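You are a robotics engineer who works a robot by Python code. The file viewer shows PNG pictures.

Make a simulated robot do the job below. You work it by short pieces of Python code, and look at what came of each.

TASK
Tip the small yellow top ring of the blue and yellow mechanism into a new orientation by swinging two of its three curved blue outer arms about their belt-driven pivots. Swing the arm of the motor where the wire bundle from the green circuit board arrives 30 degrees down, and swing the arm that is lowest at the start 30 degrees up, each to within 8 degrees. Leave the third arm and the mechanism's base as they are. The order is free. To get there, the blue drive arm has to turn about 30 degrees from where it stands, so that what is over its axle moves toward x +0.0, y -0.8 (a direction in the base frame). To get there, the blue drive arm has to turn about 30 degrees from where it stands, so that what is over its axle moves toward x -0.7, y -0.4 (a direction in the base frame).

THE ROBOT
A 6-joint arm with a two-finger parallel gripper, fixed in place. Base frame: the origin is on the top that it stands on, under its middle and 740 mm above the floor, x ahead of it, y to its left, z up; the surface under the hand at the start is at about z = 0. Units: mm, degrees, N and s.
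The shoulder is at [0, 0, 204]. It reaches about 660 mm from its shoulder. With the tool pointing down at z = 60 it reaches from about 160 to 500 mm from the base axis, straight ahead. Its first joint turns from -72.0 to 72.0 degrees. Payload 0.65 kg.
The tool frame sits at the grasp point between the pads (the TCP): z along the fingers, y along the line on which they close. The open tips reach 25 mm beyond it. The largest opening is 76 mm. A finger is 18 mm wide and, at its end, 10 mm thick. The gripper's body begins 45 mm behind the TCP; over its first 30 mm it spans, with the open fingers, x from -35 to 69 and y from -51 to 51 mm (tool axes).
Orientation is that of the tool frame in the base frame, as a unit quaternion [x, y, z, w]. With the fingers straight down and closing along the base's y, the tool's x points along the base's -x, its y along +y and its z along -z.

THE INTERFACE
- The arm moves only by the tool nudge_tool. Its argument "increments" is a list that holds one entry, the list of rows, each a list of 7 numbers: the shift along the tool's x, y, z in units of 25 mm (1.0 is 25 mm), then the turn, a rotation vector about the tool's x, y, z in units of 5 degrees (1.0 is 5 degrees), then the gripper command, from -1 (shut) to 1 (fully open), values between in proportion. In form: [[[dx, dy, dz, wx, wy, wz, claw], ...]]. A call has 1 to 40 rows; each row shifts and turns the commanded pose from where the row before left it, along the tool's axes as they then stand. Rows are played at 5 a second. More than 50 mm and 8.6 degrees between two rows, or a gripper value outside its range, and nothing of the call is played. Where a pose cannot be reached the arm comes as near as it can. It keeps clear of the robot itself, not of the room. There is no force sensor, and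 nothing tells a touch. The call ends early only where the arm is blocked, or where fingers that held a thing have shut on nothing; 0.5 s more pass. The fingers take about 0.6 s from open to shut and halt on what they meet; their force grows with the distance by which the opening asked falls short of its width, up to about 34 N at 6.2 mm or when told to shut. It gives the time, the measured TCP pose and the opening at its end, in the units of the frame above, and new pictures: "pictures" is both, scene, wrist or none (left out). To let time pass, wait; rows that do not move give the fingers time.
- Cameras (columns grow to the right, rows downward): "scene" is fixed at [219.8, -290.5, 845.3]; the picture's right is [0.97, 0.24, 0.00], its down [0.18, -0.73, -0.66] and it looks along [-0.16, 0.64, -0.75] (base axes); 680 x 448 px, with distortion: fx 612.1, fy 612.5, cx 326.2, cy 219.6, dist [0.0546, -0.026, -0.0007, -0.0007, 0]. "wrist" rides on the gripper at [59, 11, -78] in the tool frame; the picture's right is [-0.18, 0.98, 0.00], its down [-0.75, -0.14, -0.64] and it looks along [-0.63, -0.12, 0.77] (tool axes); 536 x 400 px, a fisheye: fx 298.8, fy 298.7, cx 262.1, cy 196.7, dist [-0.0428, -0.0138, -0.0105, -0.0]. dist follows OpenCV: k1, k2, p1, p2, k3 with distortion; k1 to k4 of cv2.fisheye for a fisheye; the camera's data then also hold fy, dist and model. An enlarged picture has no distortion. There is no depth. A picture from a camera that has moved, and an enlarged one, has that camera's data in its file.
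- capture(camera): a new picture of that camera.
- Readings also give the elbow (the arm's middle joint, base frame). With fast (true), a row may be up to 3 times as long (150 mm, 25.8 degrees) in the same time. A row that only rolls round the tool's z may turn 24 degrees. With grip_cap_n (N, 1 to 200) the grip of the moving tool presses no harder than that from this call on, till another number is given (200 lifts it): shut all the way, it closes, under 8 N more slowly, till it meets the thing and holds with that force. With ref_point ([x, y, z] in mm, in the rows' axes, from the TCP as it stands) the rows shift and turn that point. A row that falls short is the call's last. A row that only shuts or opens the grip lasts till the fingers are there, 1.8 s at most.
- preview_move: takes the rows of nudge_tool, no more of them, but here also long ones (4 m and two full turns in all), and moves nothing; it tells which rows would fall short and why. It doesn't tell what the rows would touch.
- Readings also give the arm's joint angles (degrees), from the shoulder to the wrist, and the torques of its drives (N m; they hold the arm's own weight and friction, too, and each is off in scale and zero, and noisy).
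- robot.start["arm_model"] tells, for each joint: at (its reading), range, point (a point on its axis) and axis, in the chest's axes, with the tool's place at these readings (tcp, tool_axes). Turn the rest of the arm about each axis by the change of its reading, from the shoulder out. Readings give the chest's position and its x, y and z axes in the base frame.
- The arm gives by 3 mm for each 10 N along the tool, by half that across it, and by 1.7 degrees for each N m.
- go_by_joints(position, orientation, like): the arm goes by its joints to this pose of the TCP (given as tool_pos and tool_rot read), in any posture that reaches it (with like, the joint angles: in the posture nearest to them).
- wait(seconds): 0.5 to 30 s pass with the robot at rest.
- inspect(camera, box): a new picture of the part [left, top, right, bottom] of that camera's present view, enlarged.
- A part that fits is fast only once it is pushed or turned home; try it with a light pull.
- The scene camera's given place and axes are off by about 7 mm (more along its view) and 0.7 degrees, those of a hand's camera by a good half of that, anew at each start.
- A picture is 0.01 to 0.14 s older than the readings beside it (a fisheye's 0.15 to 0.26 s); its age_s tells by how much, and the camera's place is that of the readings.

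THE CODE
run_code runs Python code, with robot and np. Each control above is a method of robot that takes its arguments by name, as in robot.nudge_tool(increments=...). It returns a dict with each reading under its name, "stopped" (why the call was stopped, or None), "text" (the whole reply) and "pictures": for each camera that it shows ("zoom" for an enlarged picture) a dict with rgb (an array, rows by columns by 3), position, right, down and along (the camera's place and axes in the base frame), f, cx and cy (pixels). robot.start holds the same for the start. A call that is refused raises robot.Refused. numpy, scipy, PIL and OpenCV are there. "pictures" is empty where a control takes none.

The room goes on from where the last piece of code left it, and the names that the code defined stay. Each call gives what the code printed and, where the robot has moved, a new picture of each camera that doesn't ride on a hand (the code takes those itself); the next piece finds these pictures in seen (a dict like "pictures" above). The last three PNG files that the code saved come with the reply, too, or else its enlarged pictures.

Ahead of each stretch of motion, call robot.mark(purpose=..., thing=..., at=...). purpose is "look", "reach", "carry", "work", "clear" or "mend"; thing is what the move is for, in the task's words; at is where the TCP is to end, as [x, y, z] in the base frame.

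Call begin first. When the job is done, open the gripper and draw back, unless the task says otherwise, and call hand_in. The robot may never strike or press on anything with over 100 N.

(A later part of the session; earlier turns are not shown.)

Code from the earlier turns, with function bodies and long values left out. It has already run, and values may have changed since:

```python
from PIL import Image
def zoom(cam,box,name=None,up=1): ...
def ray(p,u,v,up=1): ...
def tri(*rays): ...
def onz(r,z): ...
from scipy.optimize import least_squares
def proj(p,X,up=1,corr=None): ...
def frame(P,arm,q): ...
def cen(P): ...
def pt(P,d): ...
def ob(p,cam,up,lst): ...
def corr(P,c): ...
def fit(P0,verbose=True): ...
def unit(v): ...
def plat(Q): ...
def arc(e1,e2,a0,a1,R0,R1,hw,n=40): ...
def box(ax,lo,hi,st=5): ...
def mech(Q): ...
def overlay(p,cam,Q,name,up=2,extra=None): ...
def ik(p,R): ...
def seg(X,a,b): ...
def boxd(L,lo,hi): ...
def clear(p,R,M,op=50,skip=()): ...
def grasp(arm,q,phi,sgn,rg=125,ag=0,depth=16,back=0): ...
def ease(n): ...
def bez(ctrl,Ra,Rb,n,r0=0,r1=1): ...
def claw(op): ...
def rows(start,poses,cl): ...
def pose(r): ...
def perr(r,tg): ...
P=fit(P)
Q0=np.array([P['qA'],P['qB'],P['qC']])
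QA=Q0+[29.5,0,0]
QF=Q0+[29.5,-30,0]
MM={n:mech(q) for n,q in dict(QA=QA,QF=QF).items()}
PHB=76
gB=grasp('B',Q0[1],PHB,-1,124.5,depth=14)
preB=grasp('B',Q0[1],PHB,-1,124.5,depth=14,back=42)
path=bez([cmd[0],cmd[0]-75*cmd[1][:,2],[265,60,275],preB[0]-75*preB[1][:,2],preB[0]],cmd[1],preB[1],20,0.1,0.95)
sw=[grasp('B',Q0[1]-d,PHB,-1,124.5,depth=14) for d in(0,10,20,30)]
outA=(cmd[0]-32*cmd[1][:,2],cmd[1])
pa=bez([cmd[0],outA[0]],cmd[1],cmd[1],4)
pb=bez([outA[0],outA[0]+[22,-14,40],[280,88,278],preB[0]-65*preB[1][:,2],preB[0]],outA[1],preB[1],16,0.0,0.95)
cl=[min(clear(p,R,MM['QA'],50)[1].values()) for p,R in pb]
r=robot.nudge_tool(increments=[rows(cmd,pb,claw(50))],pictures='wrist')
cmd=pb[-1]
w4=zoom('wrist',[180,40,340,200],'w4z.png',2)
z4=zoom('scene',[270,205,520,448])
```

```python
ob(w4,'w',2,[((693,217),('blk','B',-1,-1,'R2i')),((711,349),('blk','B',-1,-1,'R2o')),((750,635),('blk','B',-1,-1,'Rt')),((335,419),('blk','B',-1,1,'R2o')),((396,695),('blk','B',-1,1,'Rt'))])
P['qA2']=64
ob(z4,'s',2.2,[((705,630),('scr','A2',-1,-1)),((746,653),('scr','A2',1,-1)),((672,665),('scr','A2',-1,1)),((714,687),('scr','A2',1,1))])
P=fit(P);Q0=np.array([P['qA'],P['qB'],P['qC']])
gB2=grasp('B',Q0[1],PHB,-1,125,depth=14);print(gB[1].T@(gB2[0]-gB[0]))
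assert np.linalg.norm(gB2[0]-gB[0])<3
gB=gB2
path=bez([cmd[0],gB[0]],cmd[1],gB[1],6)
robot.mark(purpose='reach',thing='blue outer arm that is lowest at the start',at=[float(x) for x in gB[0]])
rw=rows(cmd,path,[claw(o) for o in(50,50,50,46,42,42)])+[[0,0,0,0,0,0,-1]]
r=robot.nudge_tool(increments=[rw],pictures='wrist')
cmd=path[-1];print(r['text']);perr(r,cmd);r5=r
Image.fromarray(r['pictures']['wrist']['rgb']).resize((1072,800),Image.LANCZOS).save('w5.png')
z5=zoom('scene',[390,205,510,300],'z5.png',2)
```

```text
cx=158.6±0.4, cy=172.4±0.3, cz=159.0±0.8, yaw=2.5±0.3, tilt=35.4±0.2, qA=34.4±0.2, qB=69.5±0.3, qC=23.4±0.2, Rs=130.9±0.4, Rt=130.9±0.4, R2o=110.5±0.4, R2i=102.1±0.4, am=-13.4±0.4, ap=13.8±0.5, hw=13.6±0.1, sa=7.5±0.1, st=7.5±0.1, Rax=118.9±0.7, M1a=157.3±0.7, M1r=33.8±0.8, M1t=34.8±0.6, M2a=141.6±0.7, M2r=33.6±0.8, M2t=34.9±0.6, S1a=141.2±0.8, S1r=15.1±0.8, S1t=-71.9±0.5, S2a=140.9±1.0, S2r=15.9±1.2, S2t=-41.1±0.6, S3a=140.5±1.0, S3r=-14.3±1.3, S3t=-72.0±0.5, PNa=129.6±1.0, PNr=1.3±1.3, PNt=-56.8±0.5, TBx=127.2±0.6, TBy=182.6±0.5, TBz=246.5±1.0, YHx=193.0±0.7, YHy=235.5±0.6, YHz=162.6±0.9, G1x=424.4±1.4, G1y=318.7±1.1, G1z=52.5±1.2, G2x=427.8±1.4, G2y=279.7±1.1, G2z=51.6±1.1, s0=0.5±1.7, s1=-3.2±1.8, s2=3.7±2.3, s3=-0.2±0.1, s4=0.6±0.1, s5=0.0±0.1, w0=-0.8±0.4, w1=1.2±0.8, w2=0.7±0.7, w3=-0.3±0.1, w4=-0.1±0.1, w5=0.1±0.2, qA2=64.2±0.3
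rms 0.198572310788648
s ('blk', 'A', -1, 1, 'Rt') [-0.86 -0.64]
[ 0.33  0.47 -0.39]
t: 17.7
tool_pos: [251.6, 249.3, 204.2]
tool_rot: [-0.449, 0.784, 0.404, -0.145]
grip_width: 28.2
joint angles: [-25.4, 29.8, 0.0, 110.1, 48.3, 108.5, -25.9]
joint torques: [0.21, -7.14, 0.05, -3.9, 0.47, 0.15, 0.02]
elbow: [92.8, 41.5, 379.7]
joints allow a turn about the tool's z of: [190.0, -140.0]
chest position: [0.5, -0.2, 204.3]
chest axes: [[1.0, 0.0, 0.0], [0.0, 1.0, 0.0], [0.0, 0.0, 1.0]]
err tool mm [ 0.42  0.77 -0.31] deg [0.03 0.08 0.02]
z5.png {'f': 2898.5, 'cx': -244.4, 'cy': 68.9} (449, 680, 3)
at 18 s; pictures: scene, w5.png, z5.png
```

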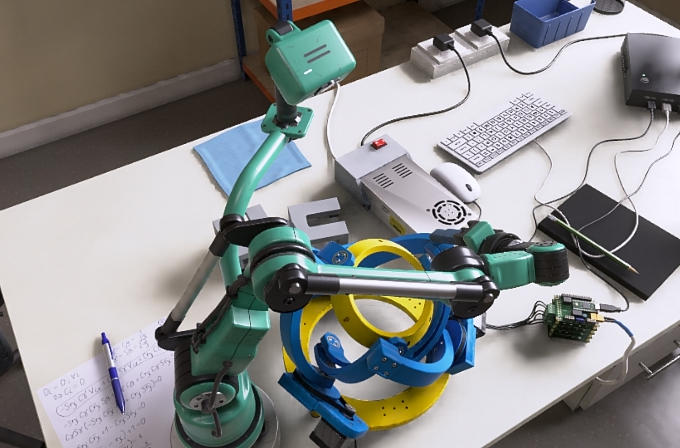

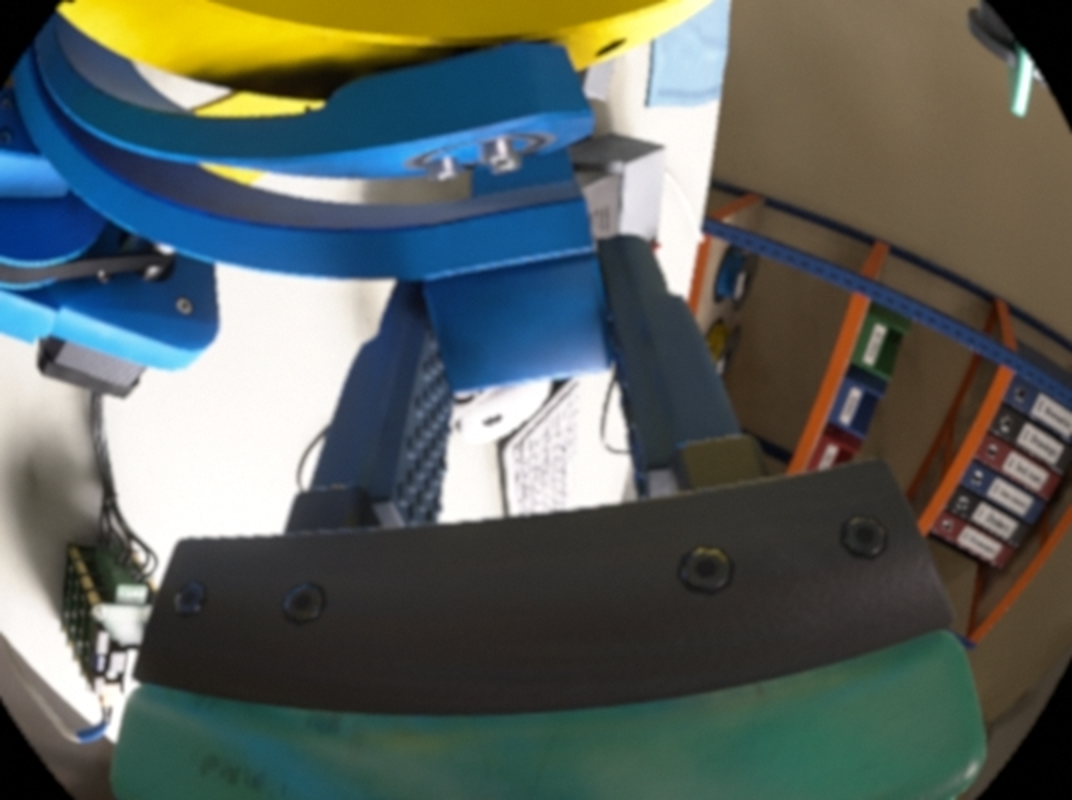

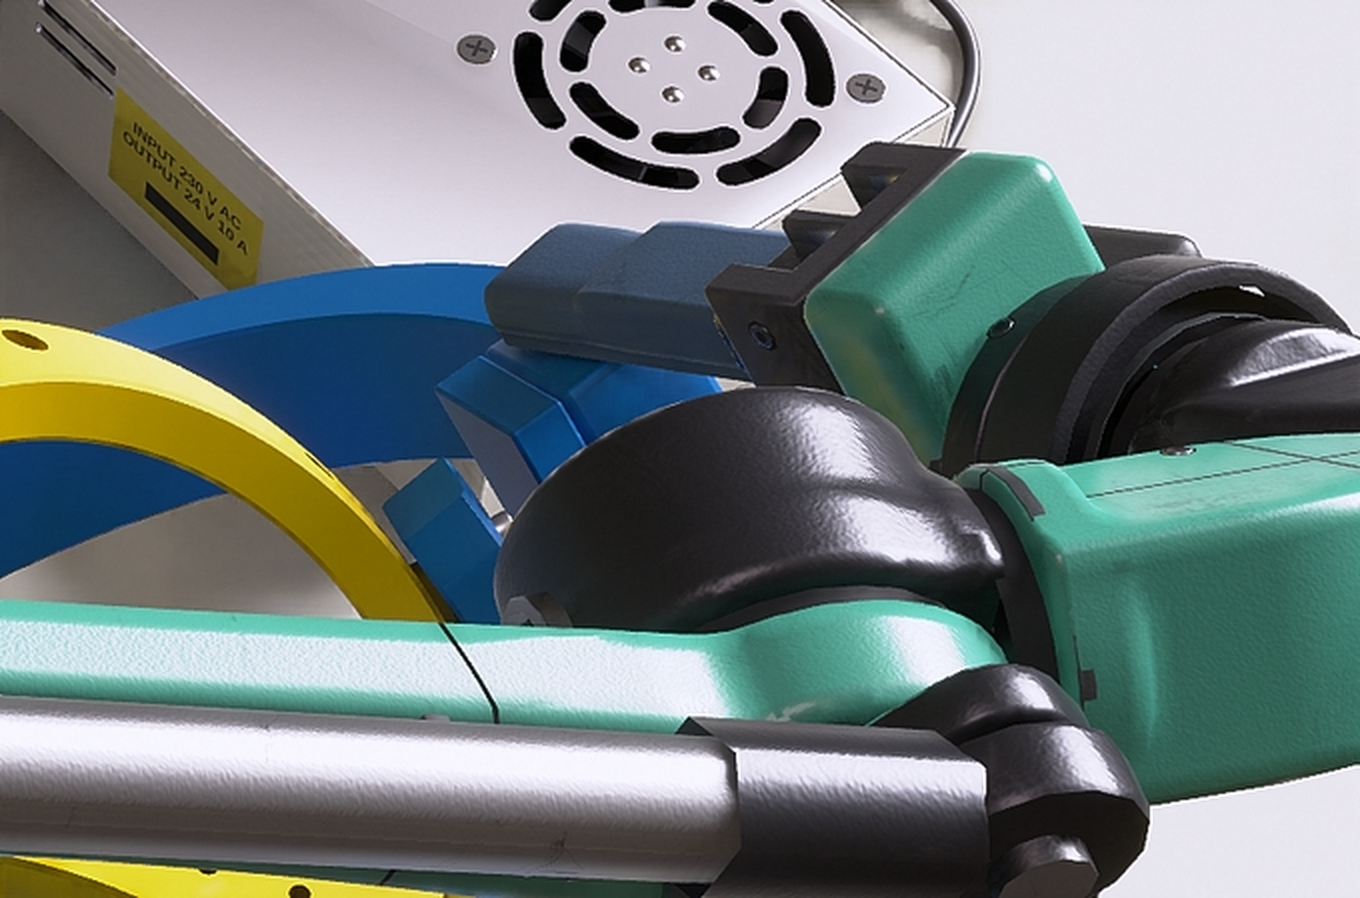

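```python
path=[grasp('B',Q0[1]-30*s,PHB,-1,125,depth=14) for s in ease(16)]
robot.mark(purpose='work',thing='blue outer arm that is lowest at the start',at=[float(x) for x in path[-1][0]])
r=robot.nudge_tool(increments=[rows(cmd,path,-1)],pictures='wrist')
cmd=path[-1];print(r['text']);perr(r,cmd);r6=r
Image.fromarray(r['pictures']['wrist']['rgb']).resize((1072,800),Image.LANCZOS).save('w6.png')
QF=np.array([P['qA2'],Q0[1]-30,Q0[2]])
z6=zoom('scene',[270,190,520,448]);overlay(z6,'s',QF,'ov6.png',2.2)
```

```text
t: 21.2
tool_pos: [202.6, 254.8, 248.0]
tool_rot: [-0.641, 0.668, 0.378, -0.01]
grip_width: 28.2
joint angles: [-31.2, 10.5, 0.0, 100.0, 43.6, 99.7, -52.5]
joint torques: [-0.31, -6.3, 0.12, -4.71, 0.82, 0.35, 0.26]
elbow: [33.2, 18.8, 401.3]
joints allow a turn about the tool's z of: [220.0, -120.0]
chest position: [0.5, -0.2, 204.3]
chest axes: [[1.0, 0.0, 0.0], [0.0, 1.0, 0.0], [0.0, 0.0, 1.0]]
err tool mm [ 0.3   0.38 -0.5 ] deg [-0.09  0.07 -0.25]
None {'f': 1072.5, 'cx': 220.1, 'cy': 51.7} (449, 680, 3)
at 21 s; pictures: scene, w6.png, ov6.png
```

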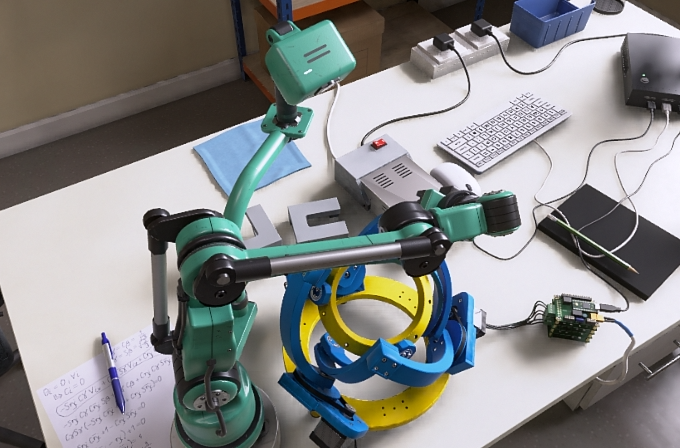

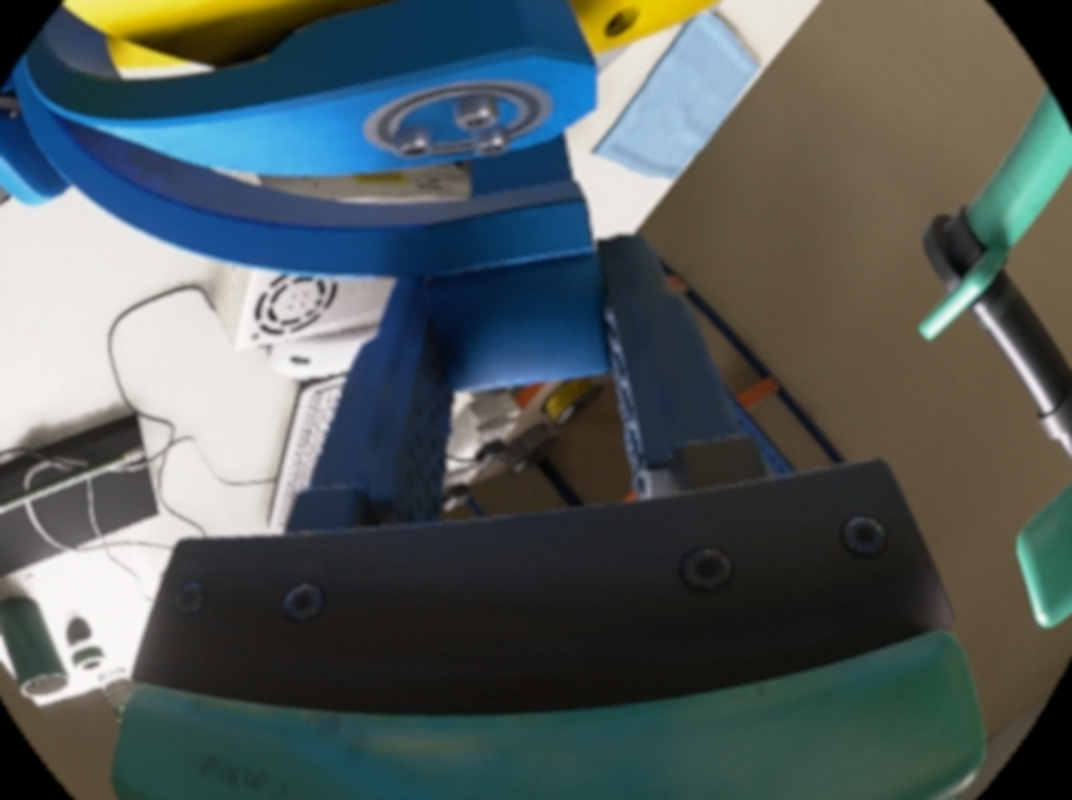

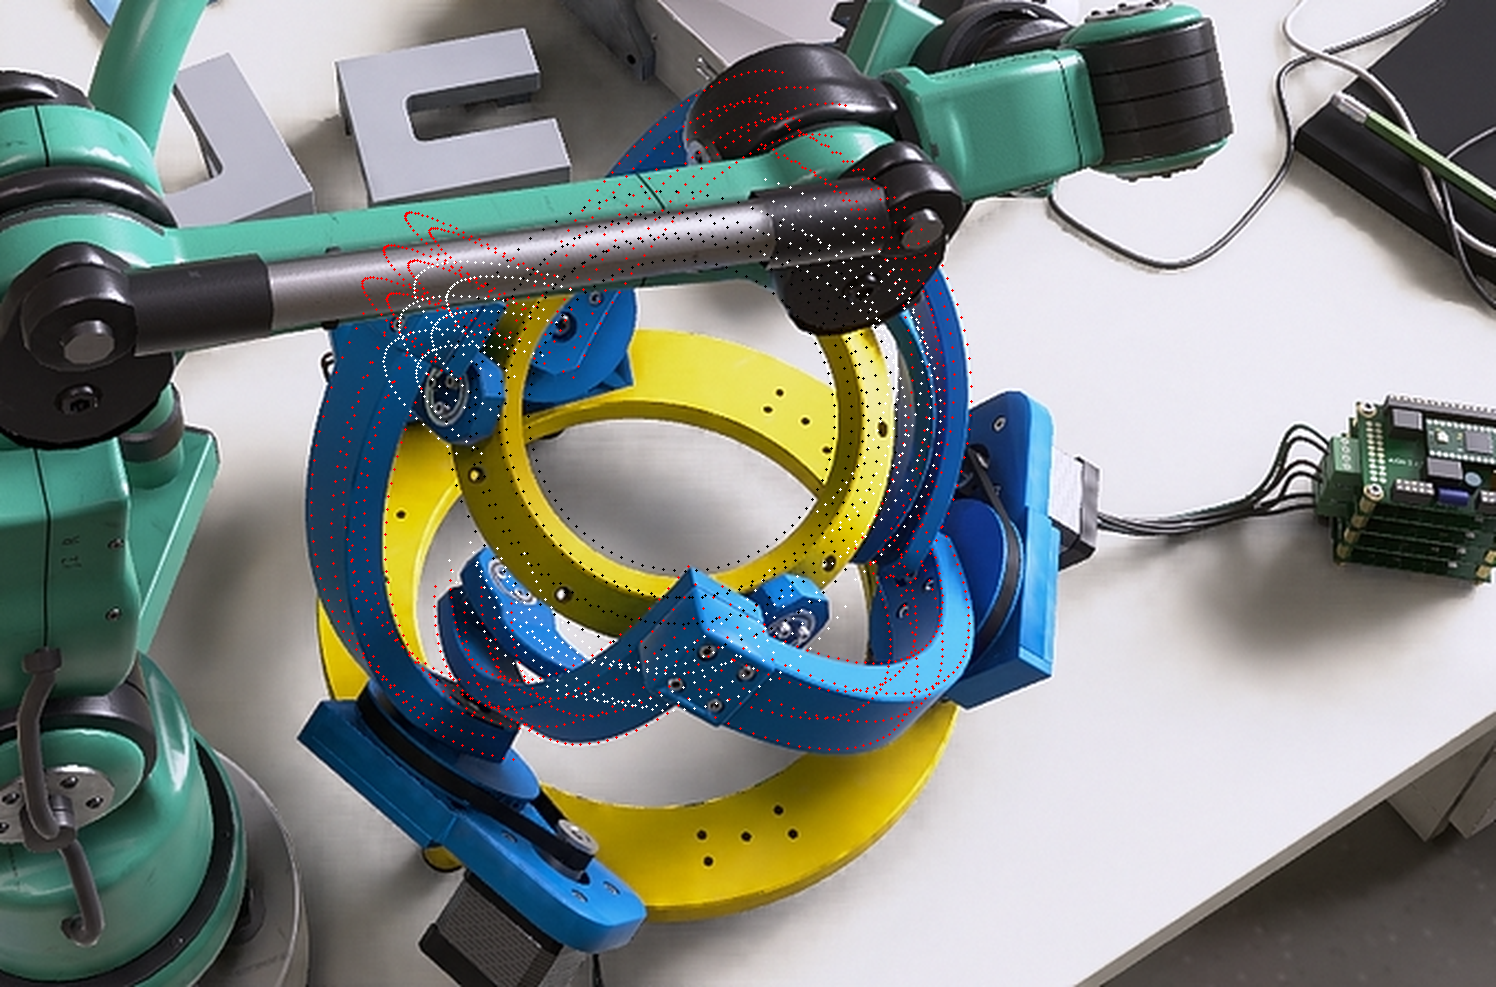

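```python
MF=mech(QF)
end=cmd[0]-60*cmd[1][:,2]+[8,18,65]
pa=bez([cmd[0],cmd[0]-60*cmd[1][:,2],end],cmd[1],cmd[1],9)
ops=[56,62,70]+[76]*6
cl=[min(clear(p,R,MF,o)[1].values()) for (p,R),o in zip(pa,ops)];print(cl,end,ik(*pa[-1])[0])
assert min(cl)>=7
robot.mark(purpose='clear',thing='blue outer arm that is lowest at the start',at=[float(x) for x in end])
r=robot.nudge_tool(increments=[[[0,0,0,0,0,0,claw(56)]]+rows(cmd,pa,[claw(o) for o in ops])],pictures='wrist')
cmd=pa[-1];print(r['text']);perr(r,cmd)
w7=zoom('wrist',[140,0,400,200]);overlay(w7,'w',QF,'ov7w.png',2)
z7=zoom('scene',[270,190,520,448],'z7.png',2.5)
```

```text
[7, 11, 17, 30, 43, 44, 42, 41, 40] [240.52 243.74 355.44] [-26.62  23.96  64.14  42.89 102.87 -55.65]
t: 24.2
tool_pos: [240.1, 243.4, 355.8]
tool_rot: [-0.641, 0.67, 0.375, -0.011]
grip_width: 76.2
joint angles: [-26.6, 24.2, 0.0, 63.6, 42.5, 102.9, -55.8]
joint torques: [-0.06, -6.63, 0.11, -3.53, 0.5, 0.06, 0.04]
elbow: [71.3, 38.2, 384.1]
joints allow a turn about the tool's z of: [220.0, -110.0]
chest position: [0.5, -0.2, 204.3]
chest axes: [[1.0, 0.0, 0.0], [0.0, 1.0, 0.0], [0.0, 0.0, 1.0]]
err tool mm [ 0.2   0.57 -0.22] deg [ 0.16  0.37 -0.06]
None {'f': 452.1, 'cx': 247.4, 'cy': 470.8} (536, 536, 3)
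z7.png {'f': 1072.5, 'cx': 220.1, 'cy': 51.7} (449, 680, 3)
at 24 s; pictures: scene, ov7w.png, z7.png
```

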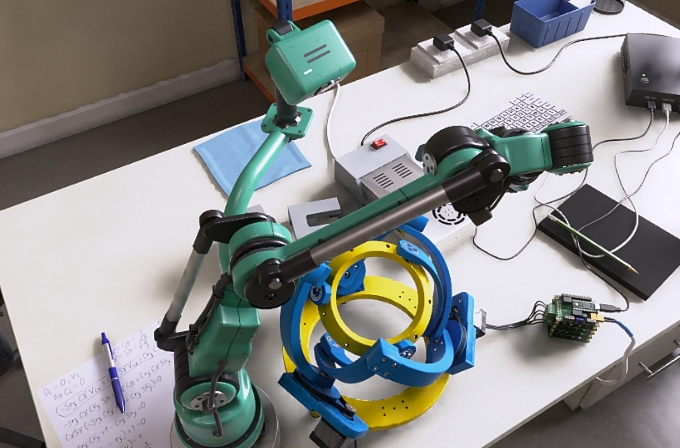

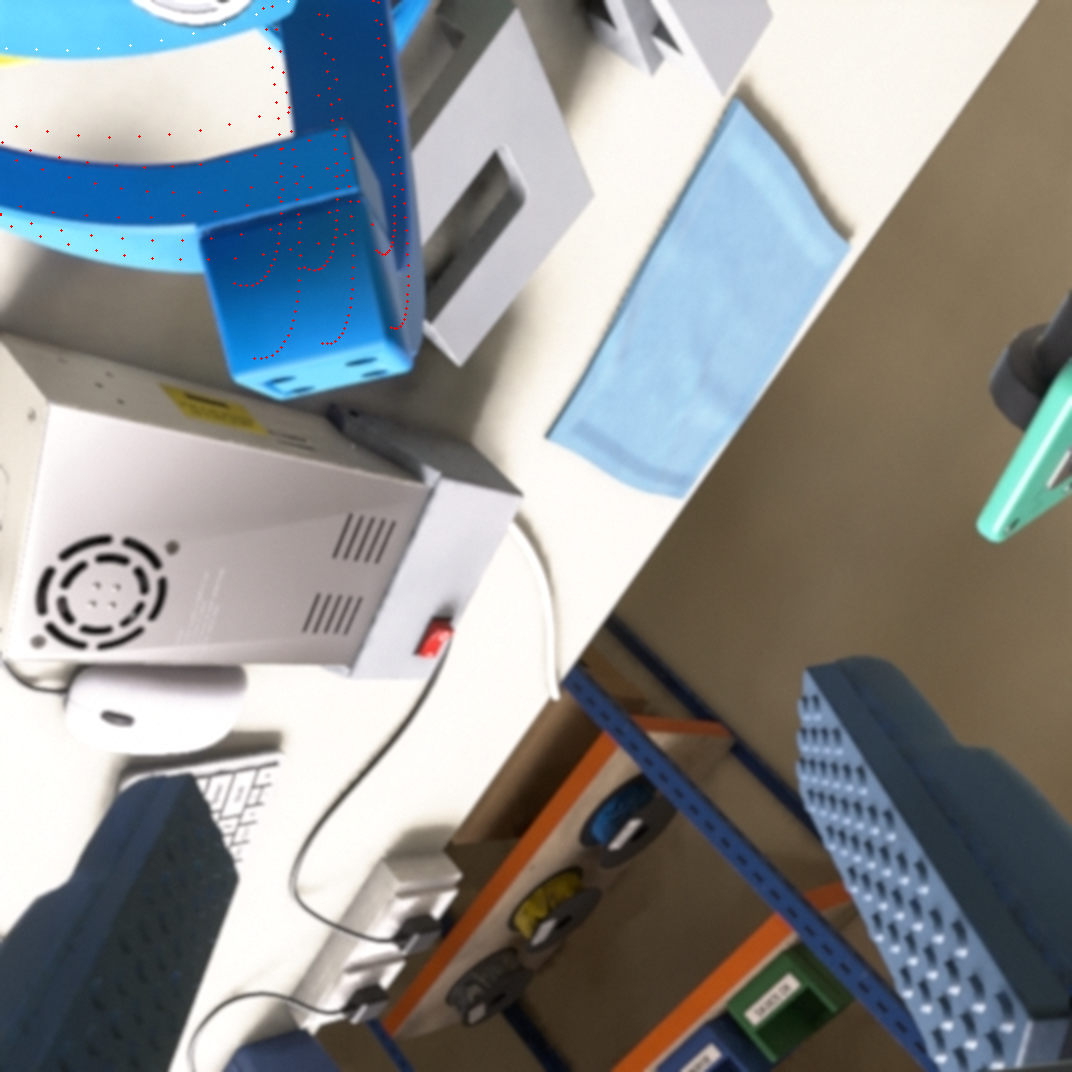

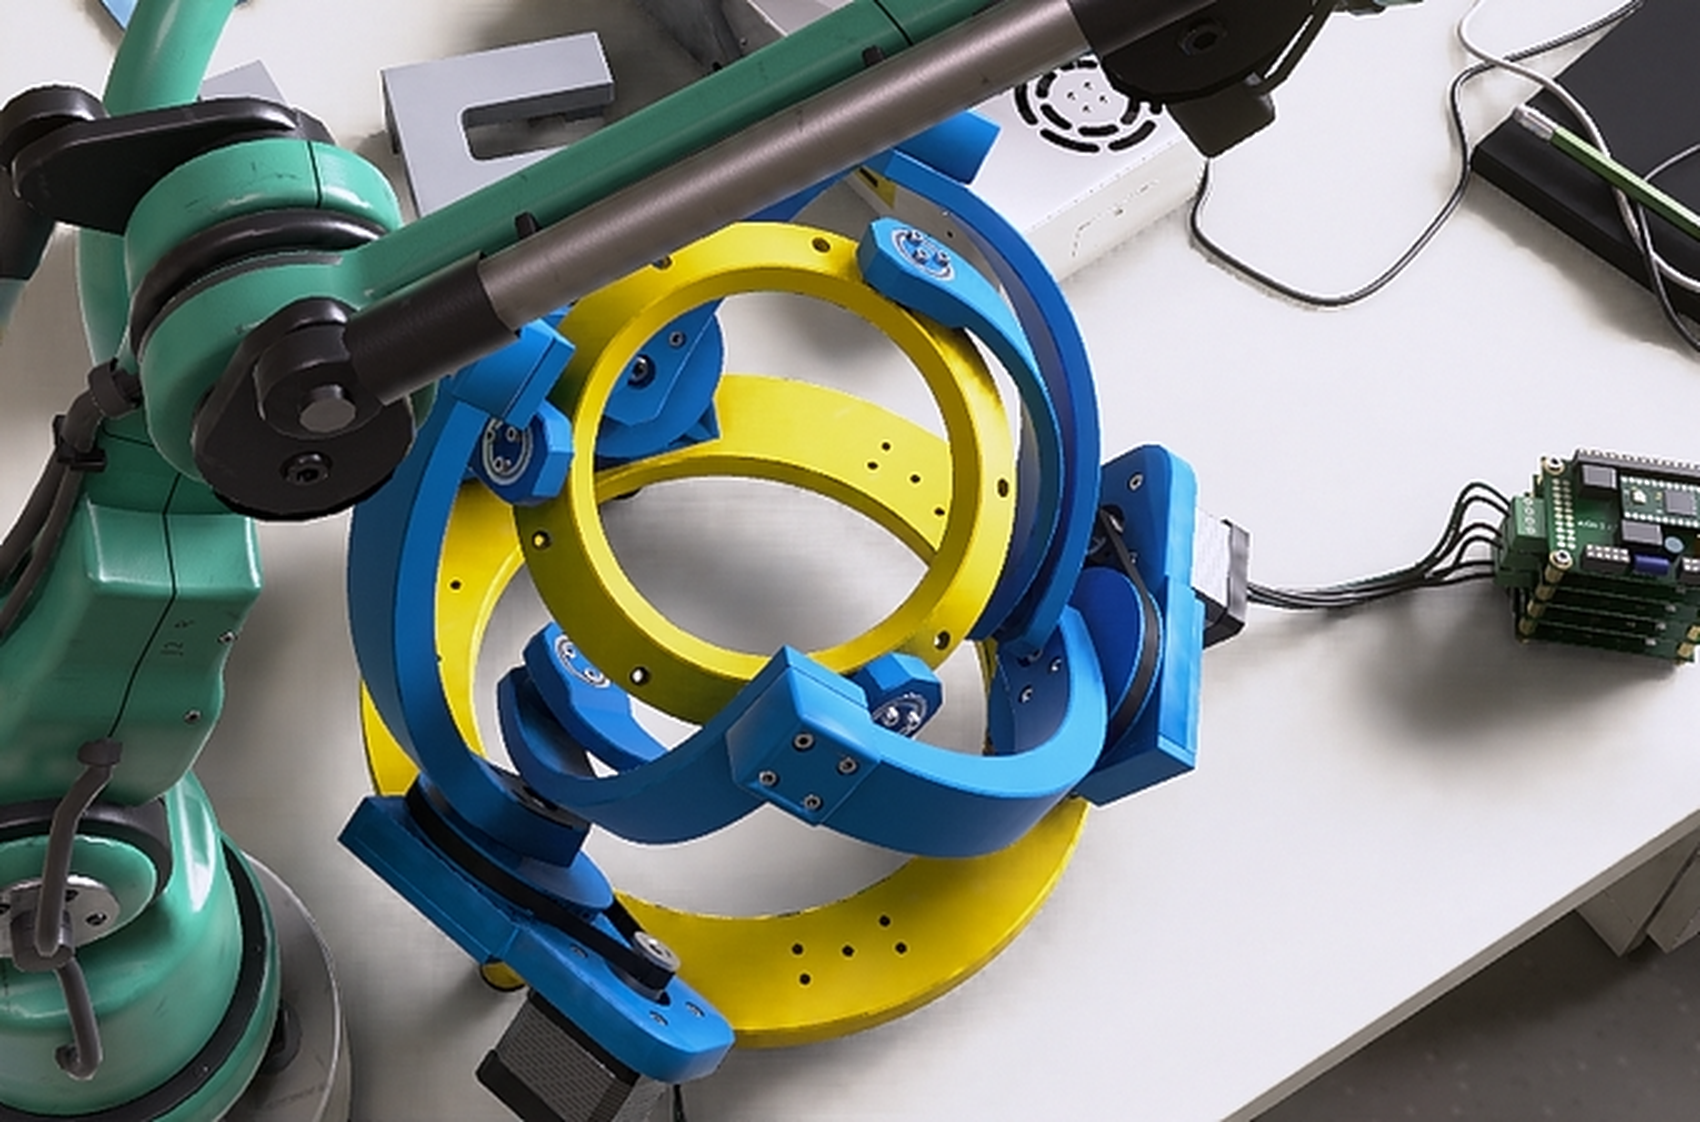

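```python
def ang(arm,obs,q0):
    def f(q):
        PP=dict(P);PP['q'+arm]=q[0]
        return np.concatenate([proj(p,pt(PP,d),up,corr(P,c))-uv for p,c,up,uv,d in obs])
    s=least_squares(f,[q0]);print(arm,'change',round(s.x[0]-P['q'+arm],1),'px res',s.fun)
ang('A',[(z7,'s',2.5,uv,d) for uv,d in[((803,741),('scr','A',-1,-1)),((848,765),('scr','A',1,-1)),((768,779),('scr','A',-1,1)),((813,802),('scr','A',1,1))]],64)
ang('B',[(z7,'s',2.5,(1001,128),('blk','B',-1,1,'Rt')),(z7,'s',2.5,(968,186),('blk','B',-1,1,'R2o')),(w7,'w',2,(347,127),('blk','B',-1,-1,'R2i')),(w7,'w',2,(199,234),('blk','B',-1,1,'R2o'))],40)
ang('C',[(z7,'s',2.5,(576,347),('blk','C',-1,-1,'R2i')),(z7,'s',2.5,(522,429),('blk','C',1,-1,'R2i'))],23)
for d,uv in[(('mnt','A','M1'),(1196,767)),(('mnt','C','M1'),(338,839)),(('mnt','A','S1'),(1136,482))]: print(d,proj(z7,pt(P,d),2.5,corr(P,'s'))-uv)
```

```text
A change 30.0 px res [ 0.85  0.17 -0.05  0.73  0.15 -1.02 -0.83  0.11]
B change -30.9 px res [ -4.01  -4.68  -2.31  -1.79  -9.57 -29.82 -11.55 -23.7 ]
C change 0.4 px res [-1.23  0.72 -0.2   1.08]
('mnt', 'A', 'M1') [-0.73  2.55]
('mnt', 'C', 'M1') [-0.54  2.07]
('mnt', 'A', 'S1') [-0.46 -0.43]
at 24 s; pictures: none, as the robot has not moved
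```

```python
w8=zoom('wrist',[170,0,290,90],'w8.png',2)
z8=zoom('scene',[385,205,445,255],'z8.png',2)
for d in [('blk','B',-1,st,R) for st in(-1,1) for R in('R2i','R2o','Rt')]:
    PP=dict(P);PP['qB']-=30
    print(d,proj(w8,pt(PP,d),2,corr(P,'w')),proj(z8,pt(PP,d),2,corr(P,'s')))
```

```text
w8.png {'f': 1054.3, 'cx': 415.9, 'cy': 911.2} (536, 536, 3)
z8.png {'f': 5508.6, 'cx': -458.1, 'cy': 130.9} (449, 680, 3)
('blk', 'B', -1, -1, 'R2i') [ 441.55 -137.03] [448.42 444.24]
('blk', 'B', -1, -1, 'R2o') [473.33  23.78] [502.93 341.26]
('blk', 'B', -1, -1, 'Rt') [544.38 383.41] [635.88  90.13]
('blk', 'B', -1, 1, 'R2i') [ 49.06 -36.16] [751.81 598.99]
('blk', 'B', -1, 1, 'R2o') [ 89.71 118.64] [805.95 497.21]
('blk', 'B', -1, 1, 'Rt') [180.79 465.47] [937.99 249.01]
at 24 s; pictures: w8.png, z8.png
```

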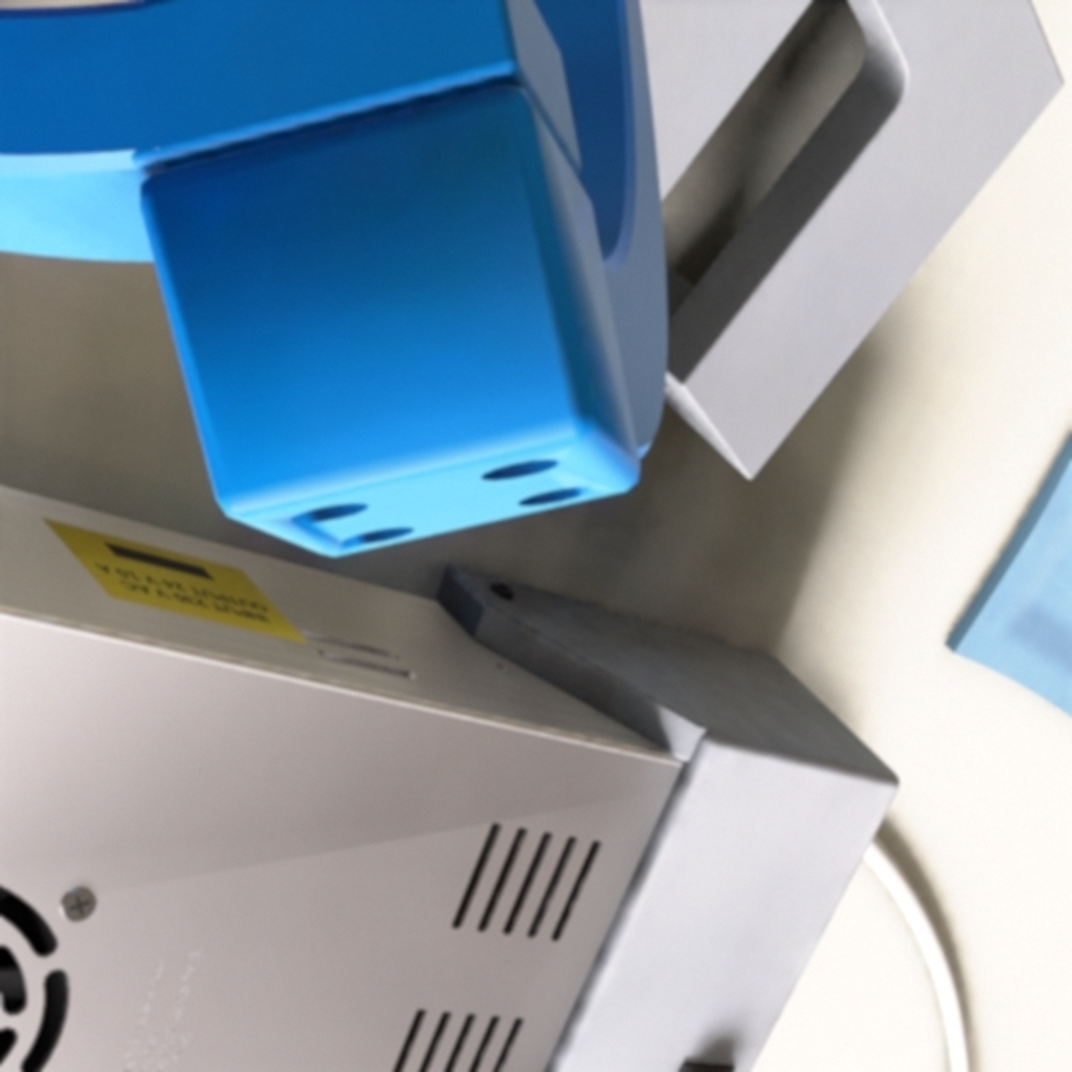

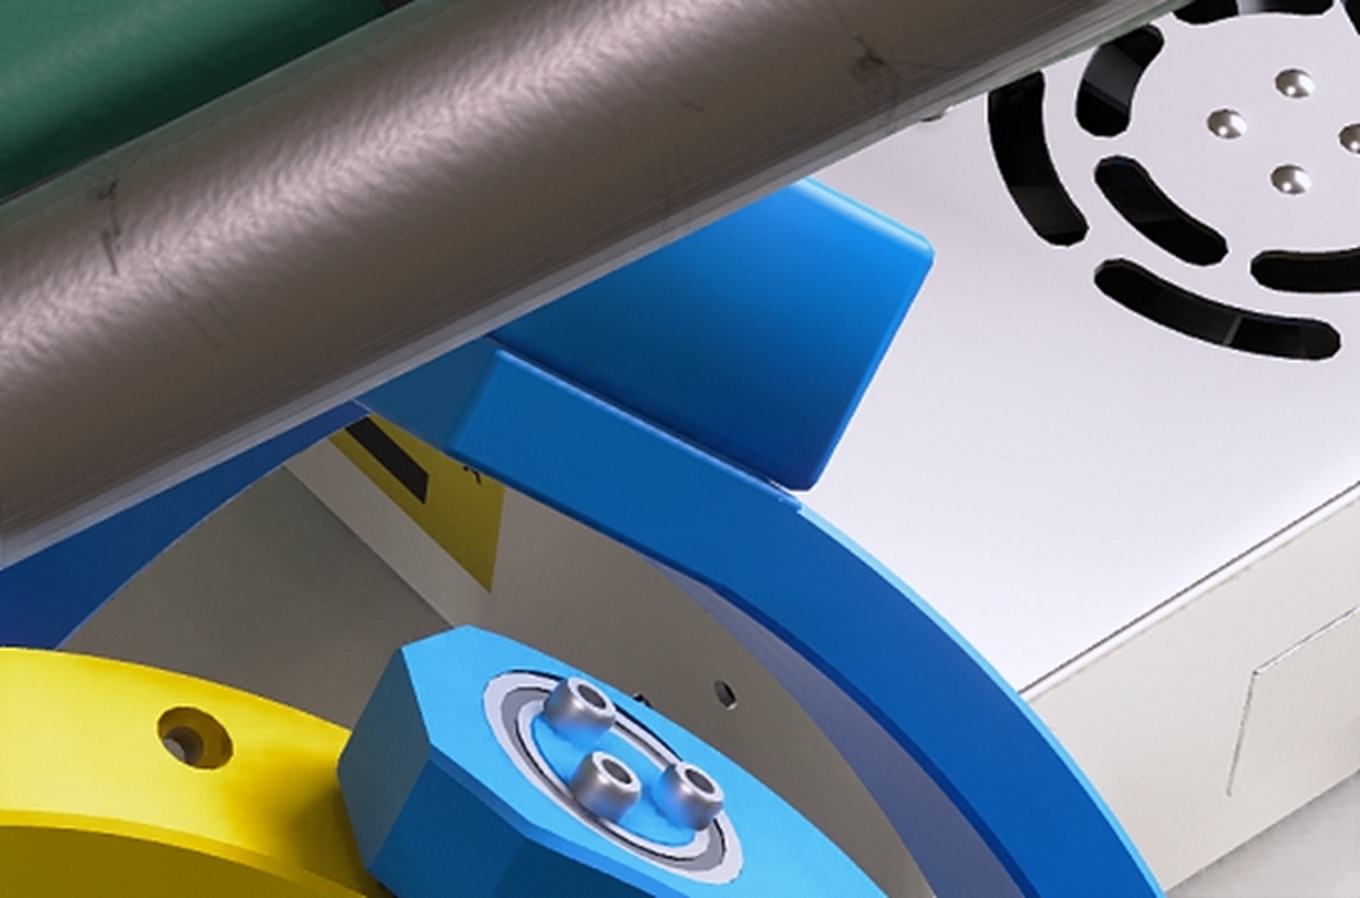

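Request:
hand_in()

```text
Handed in.
```

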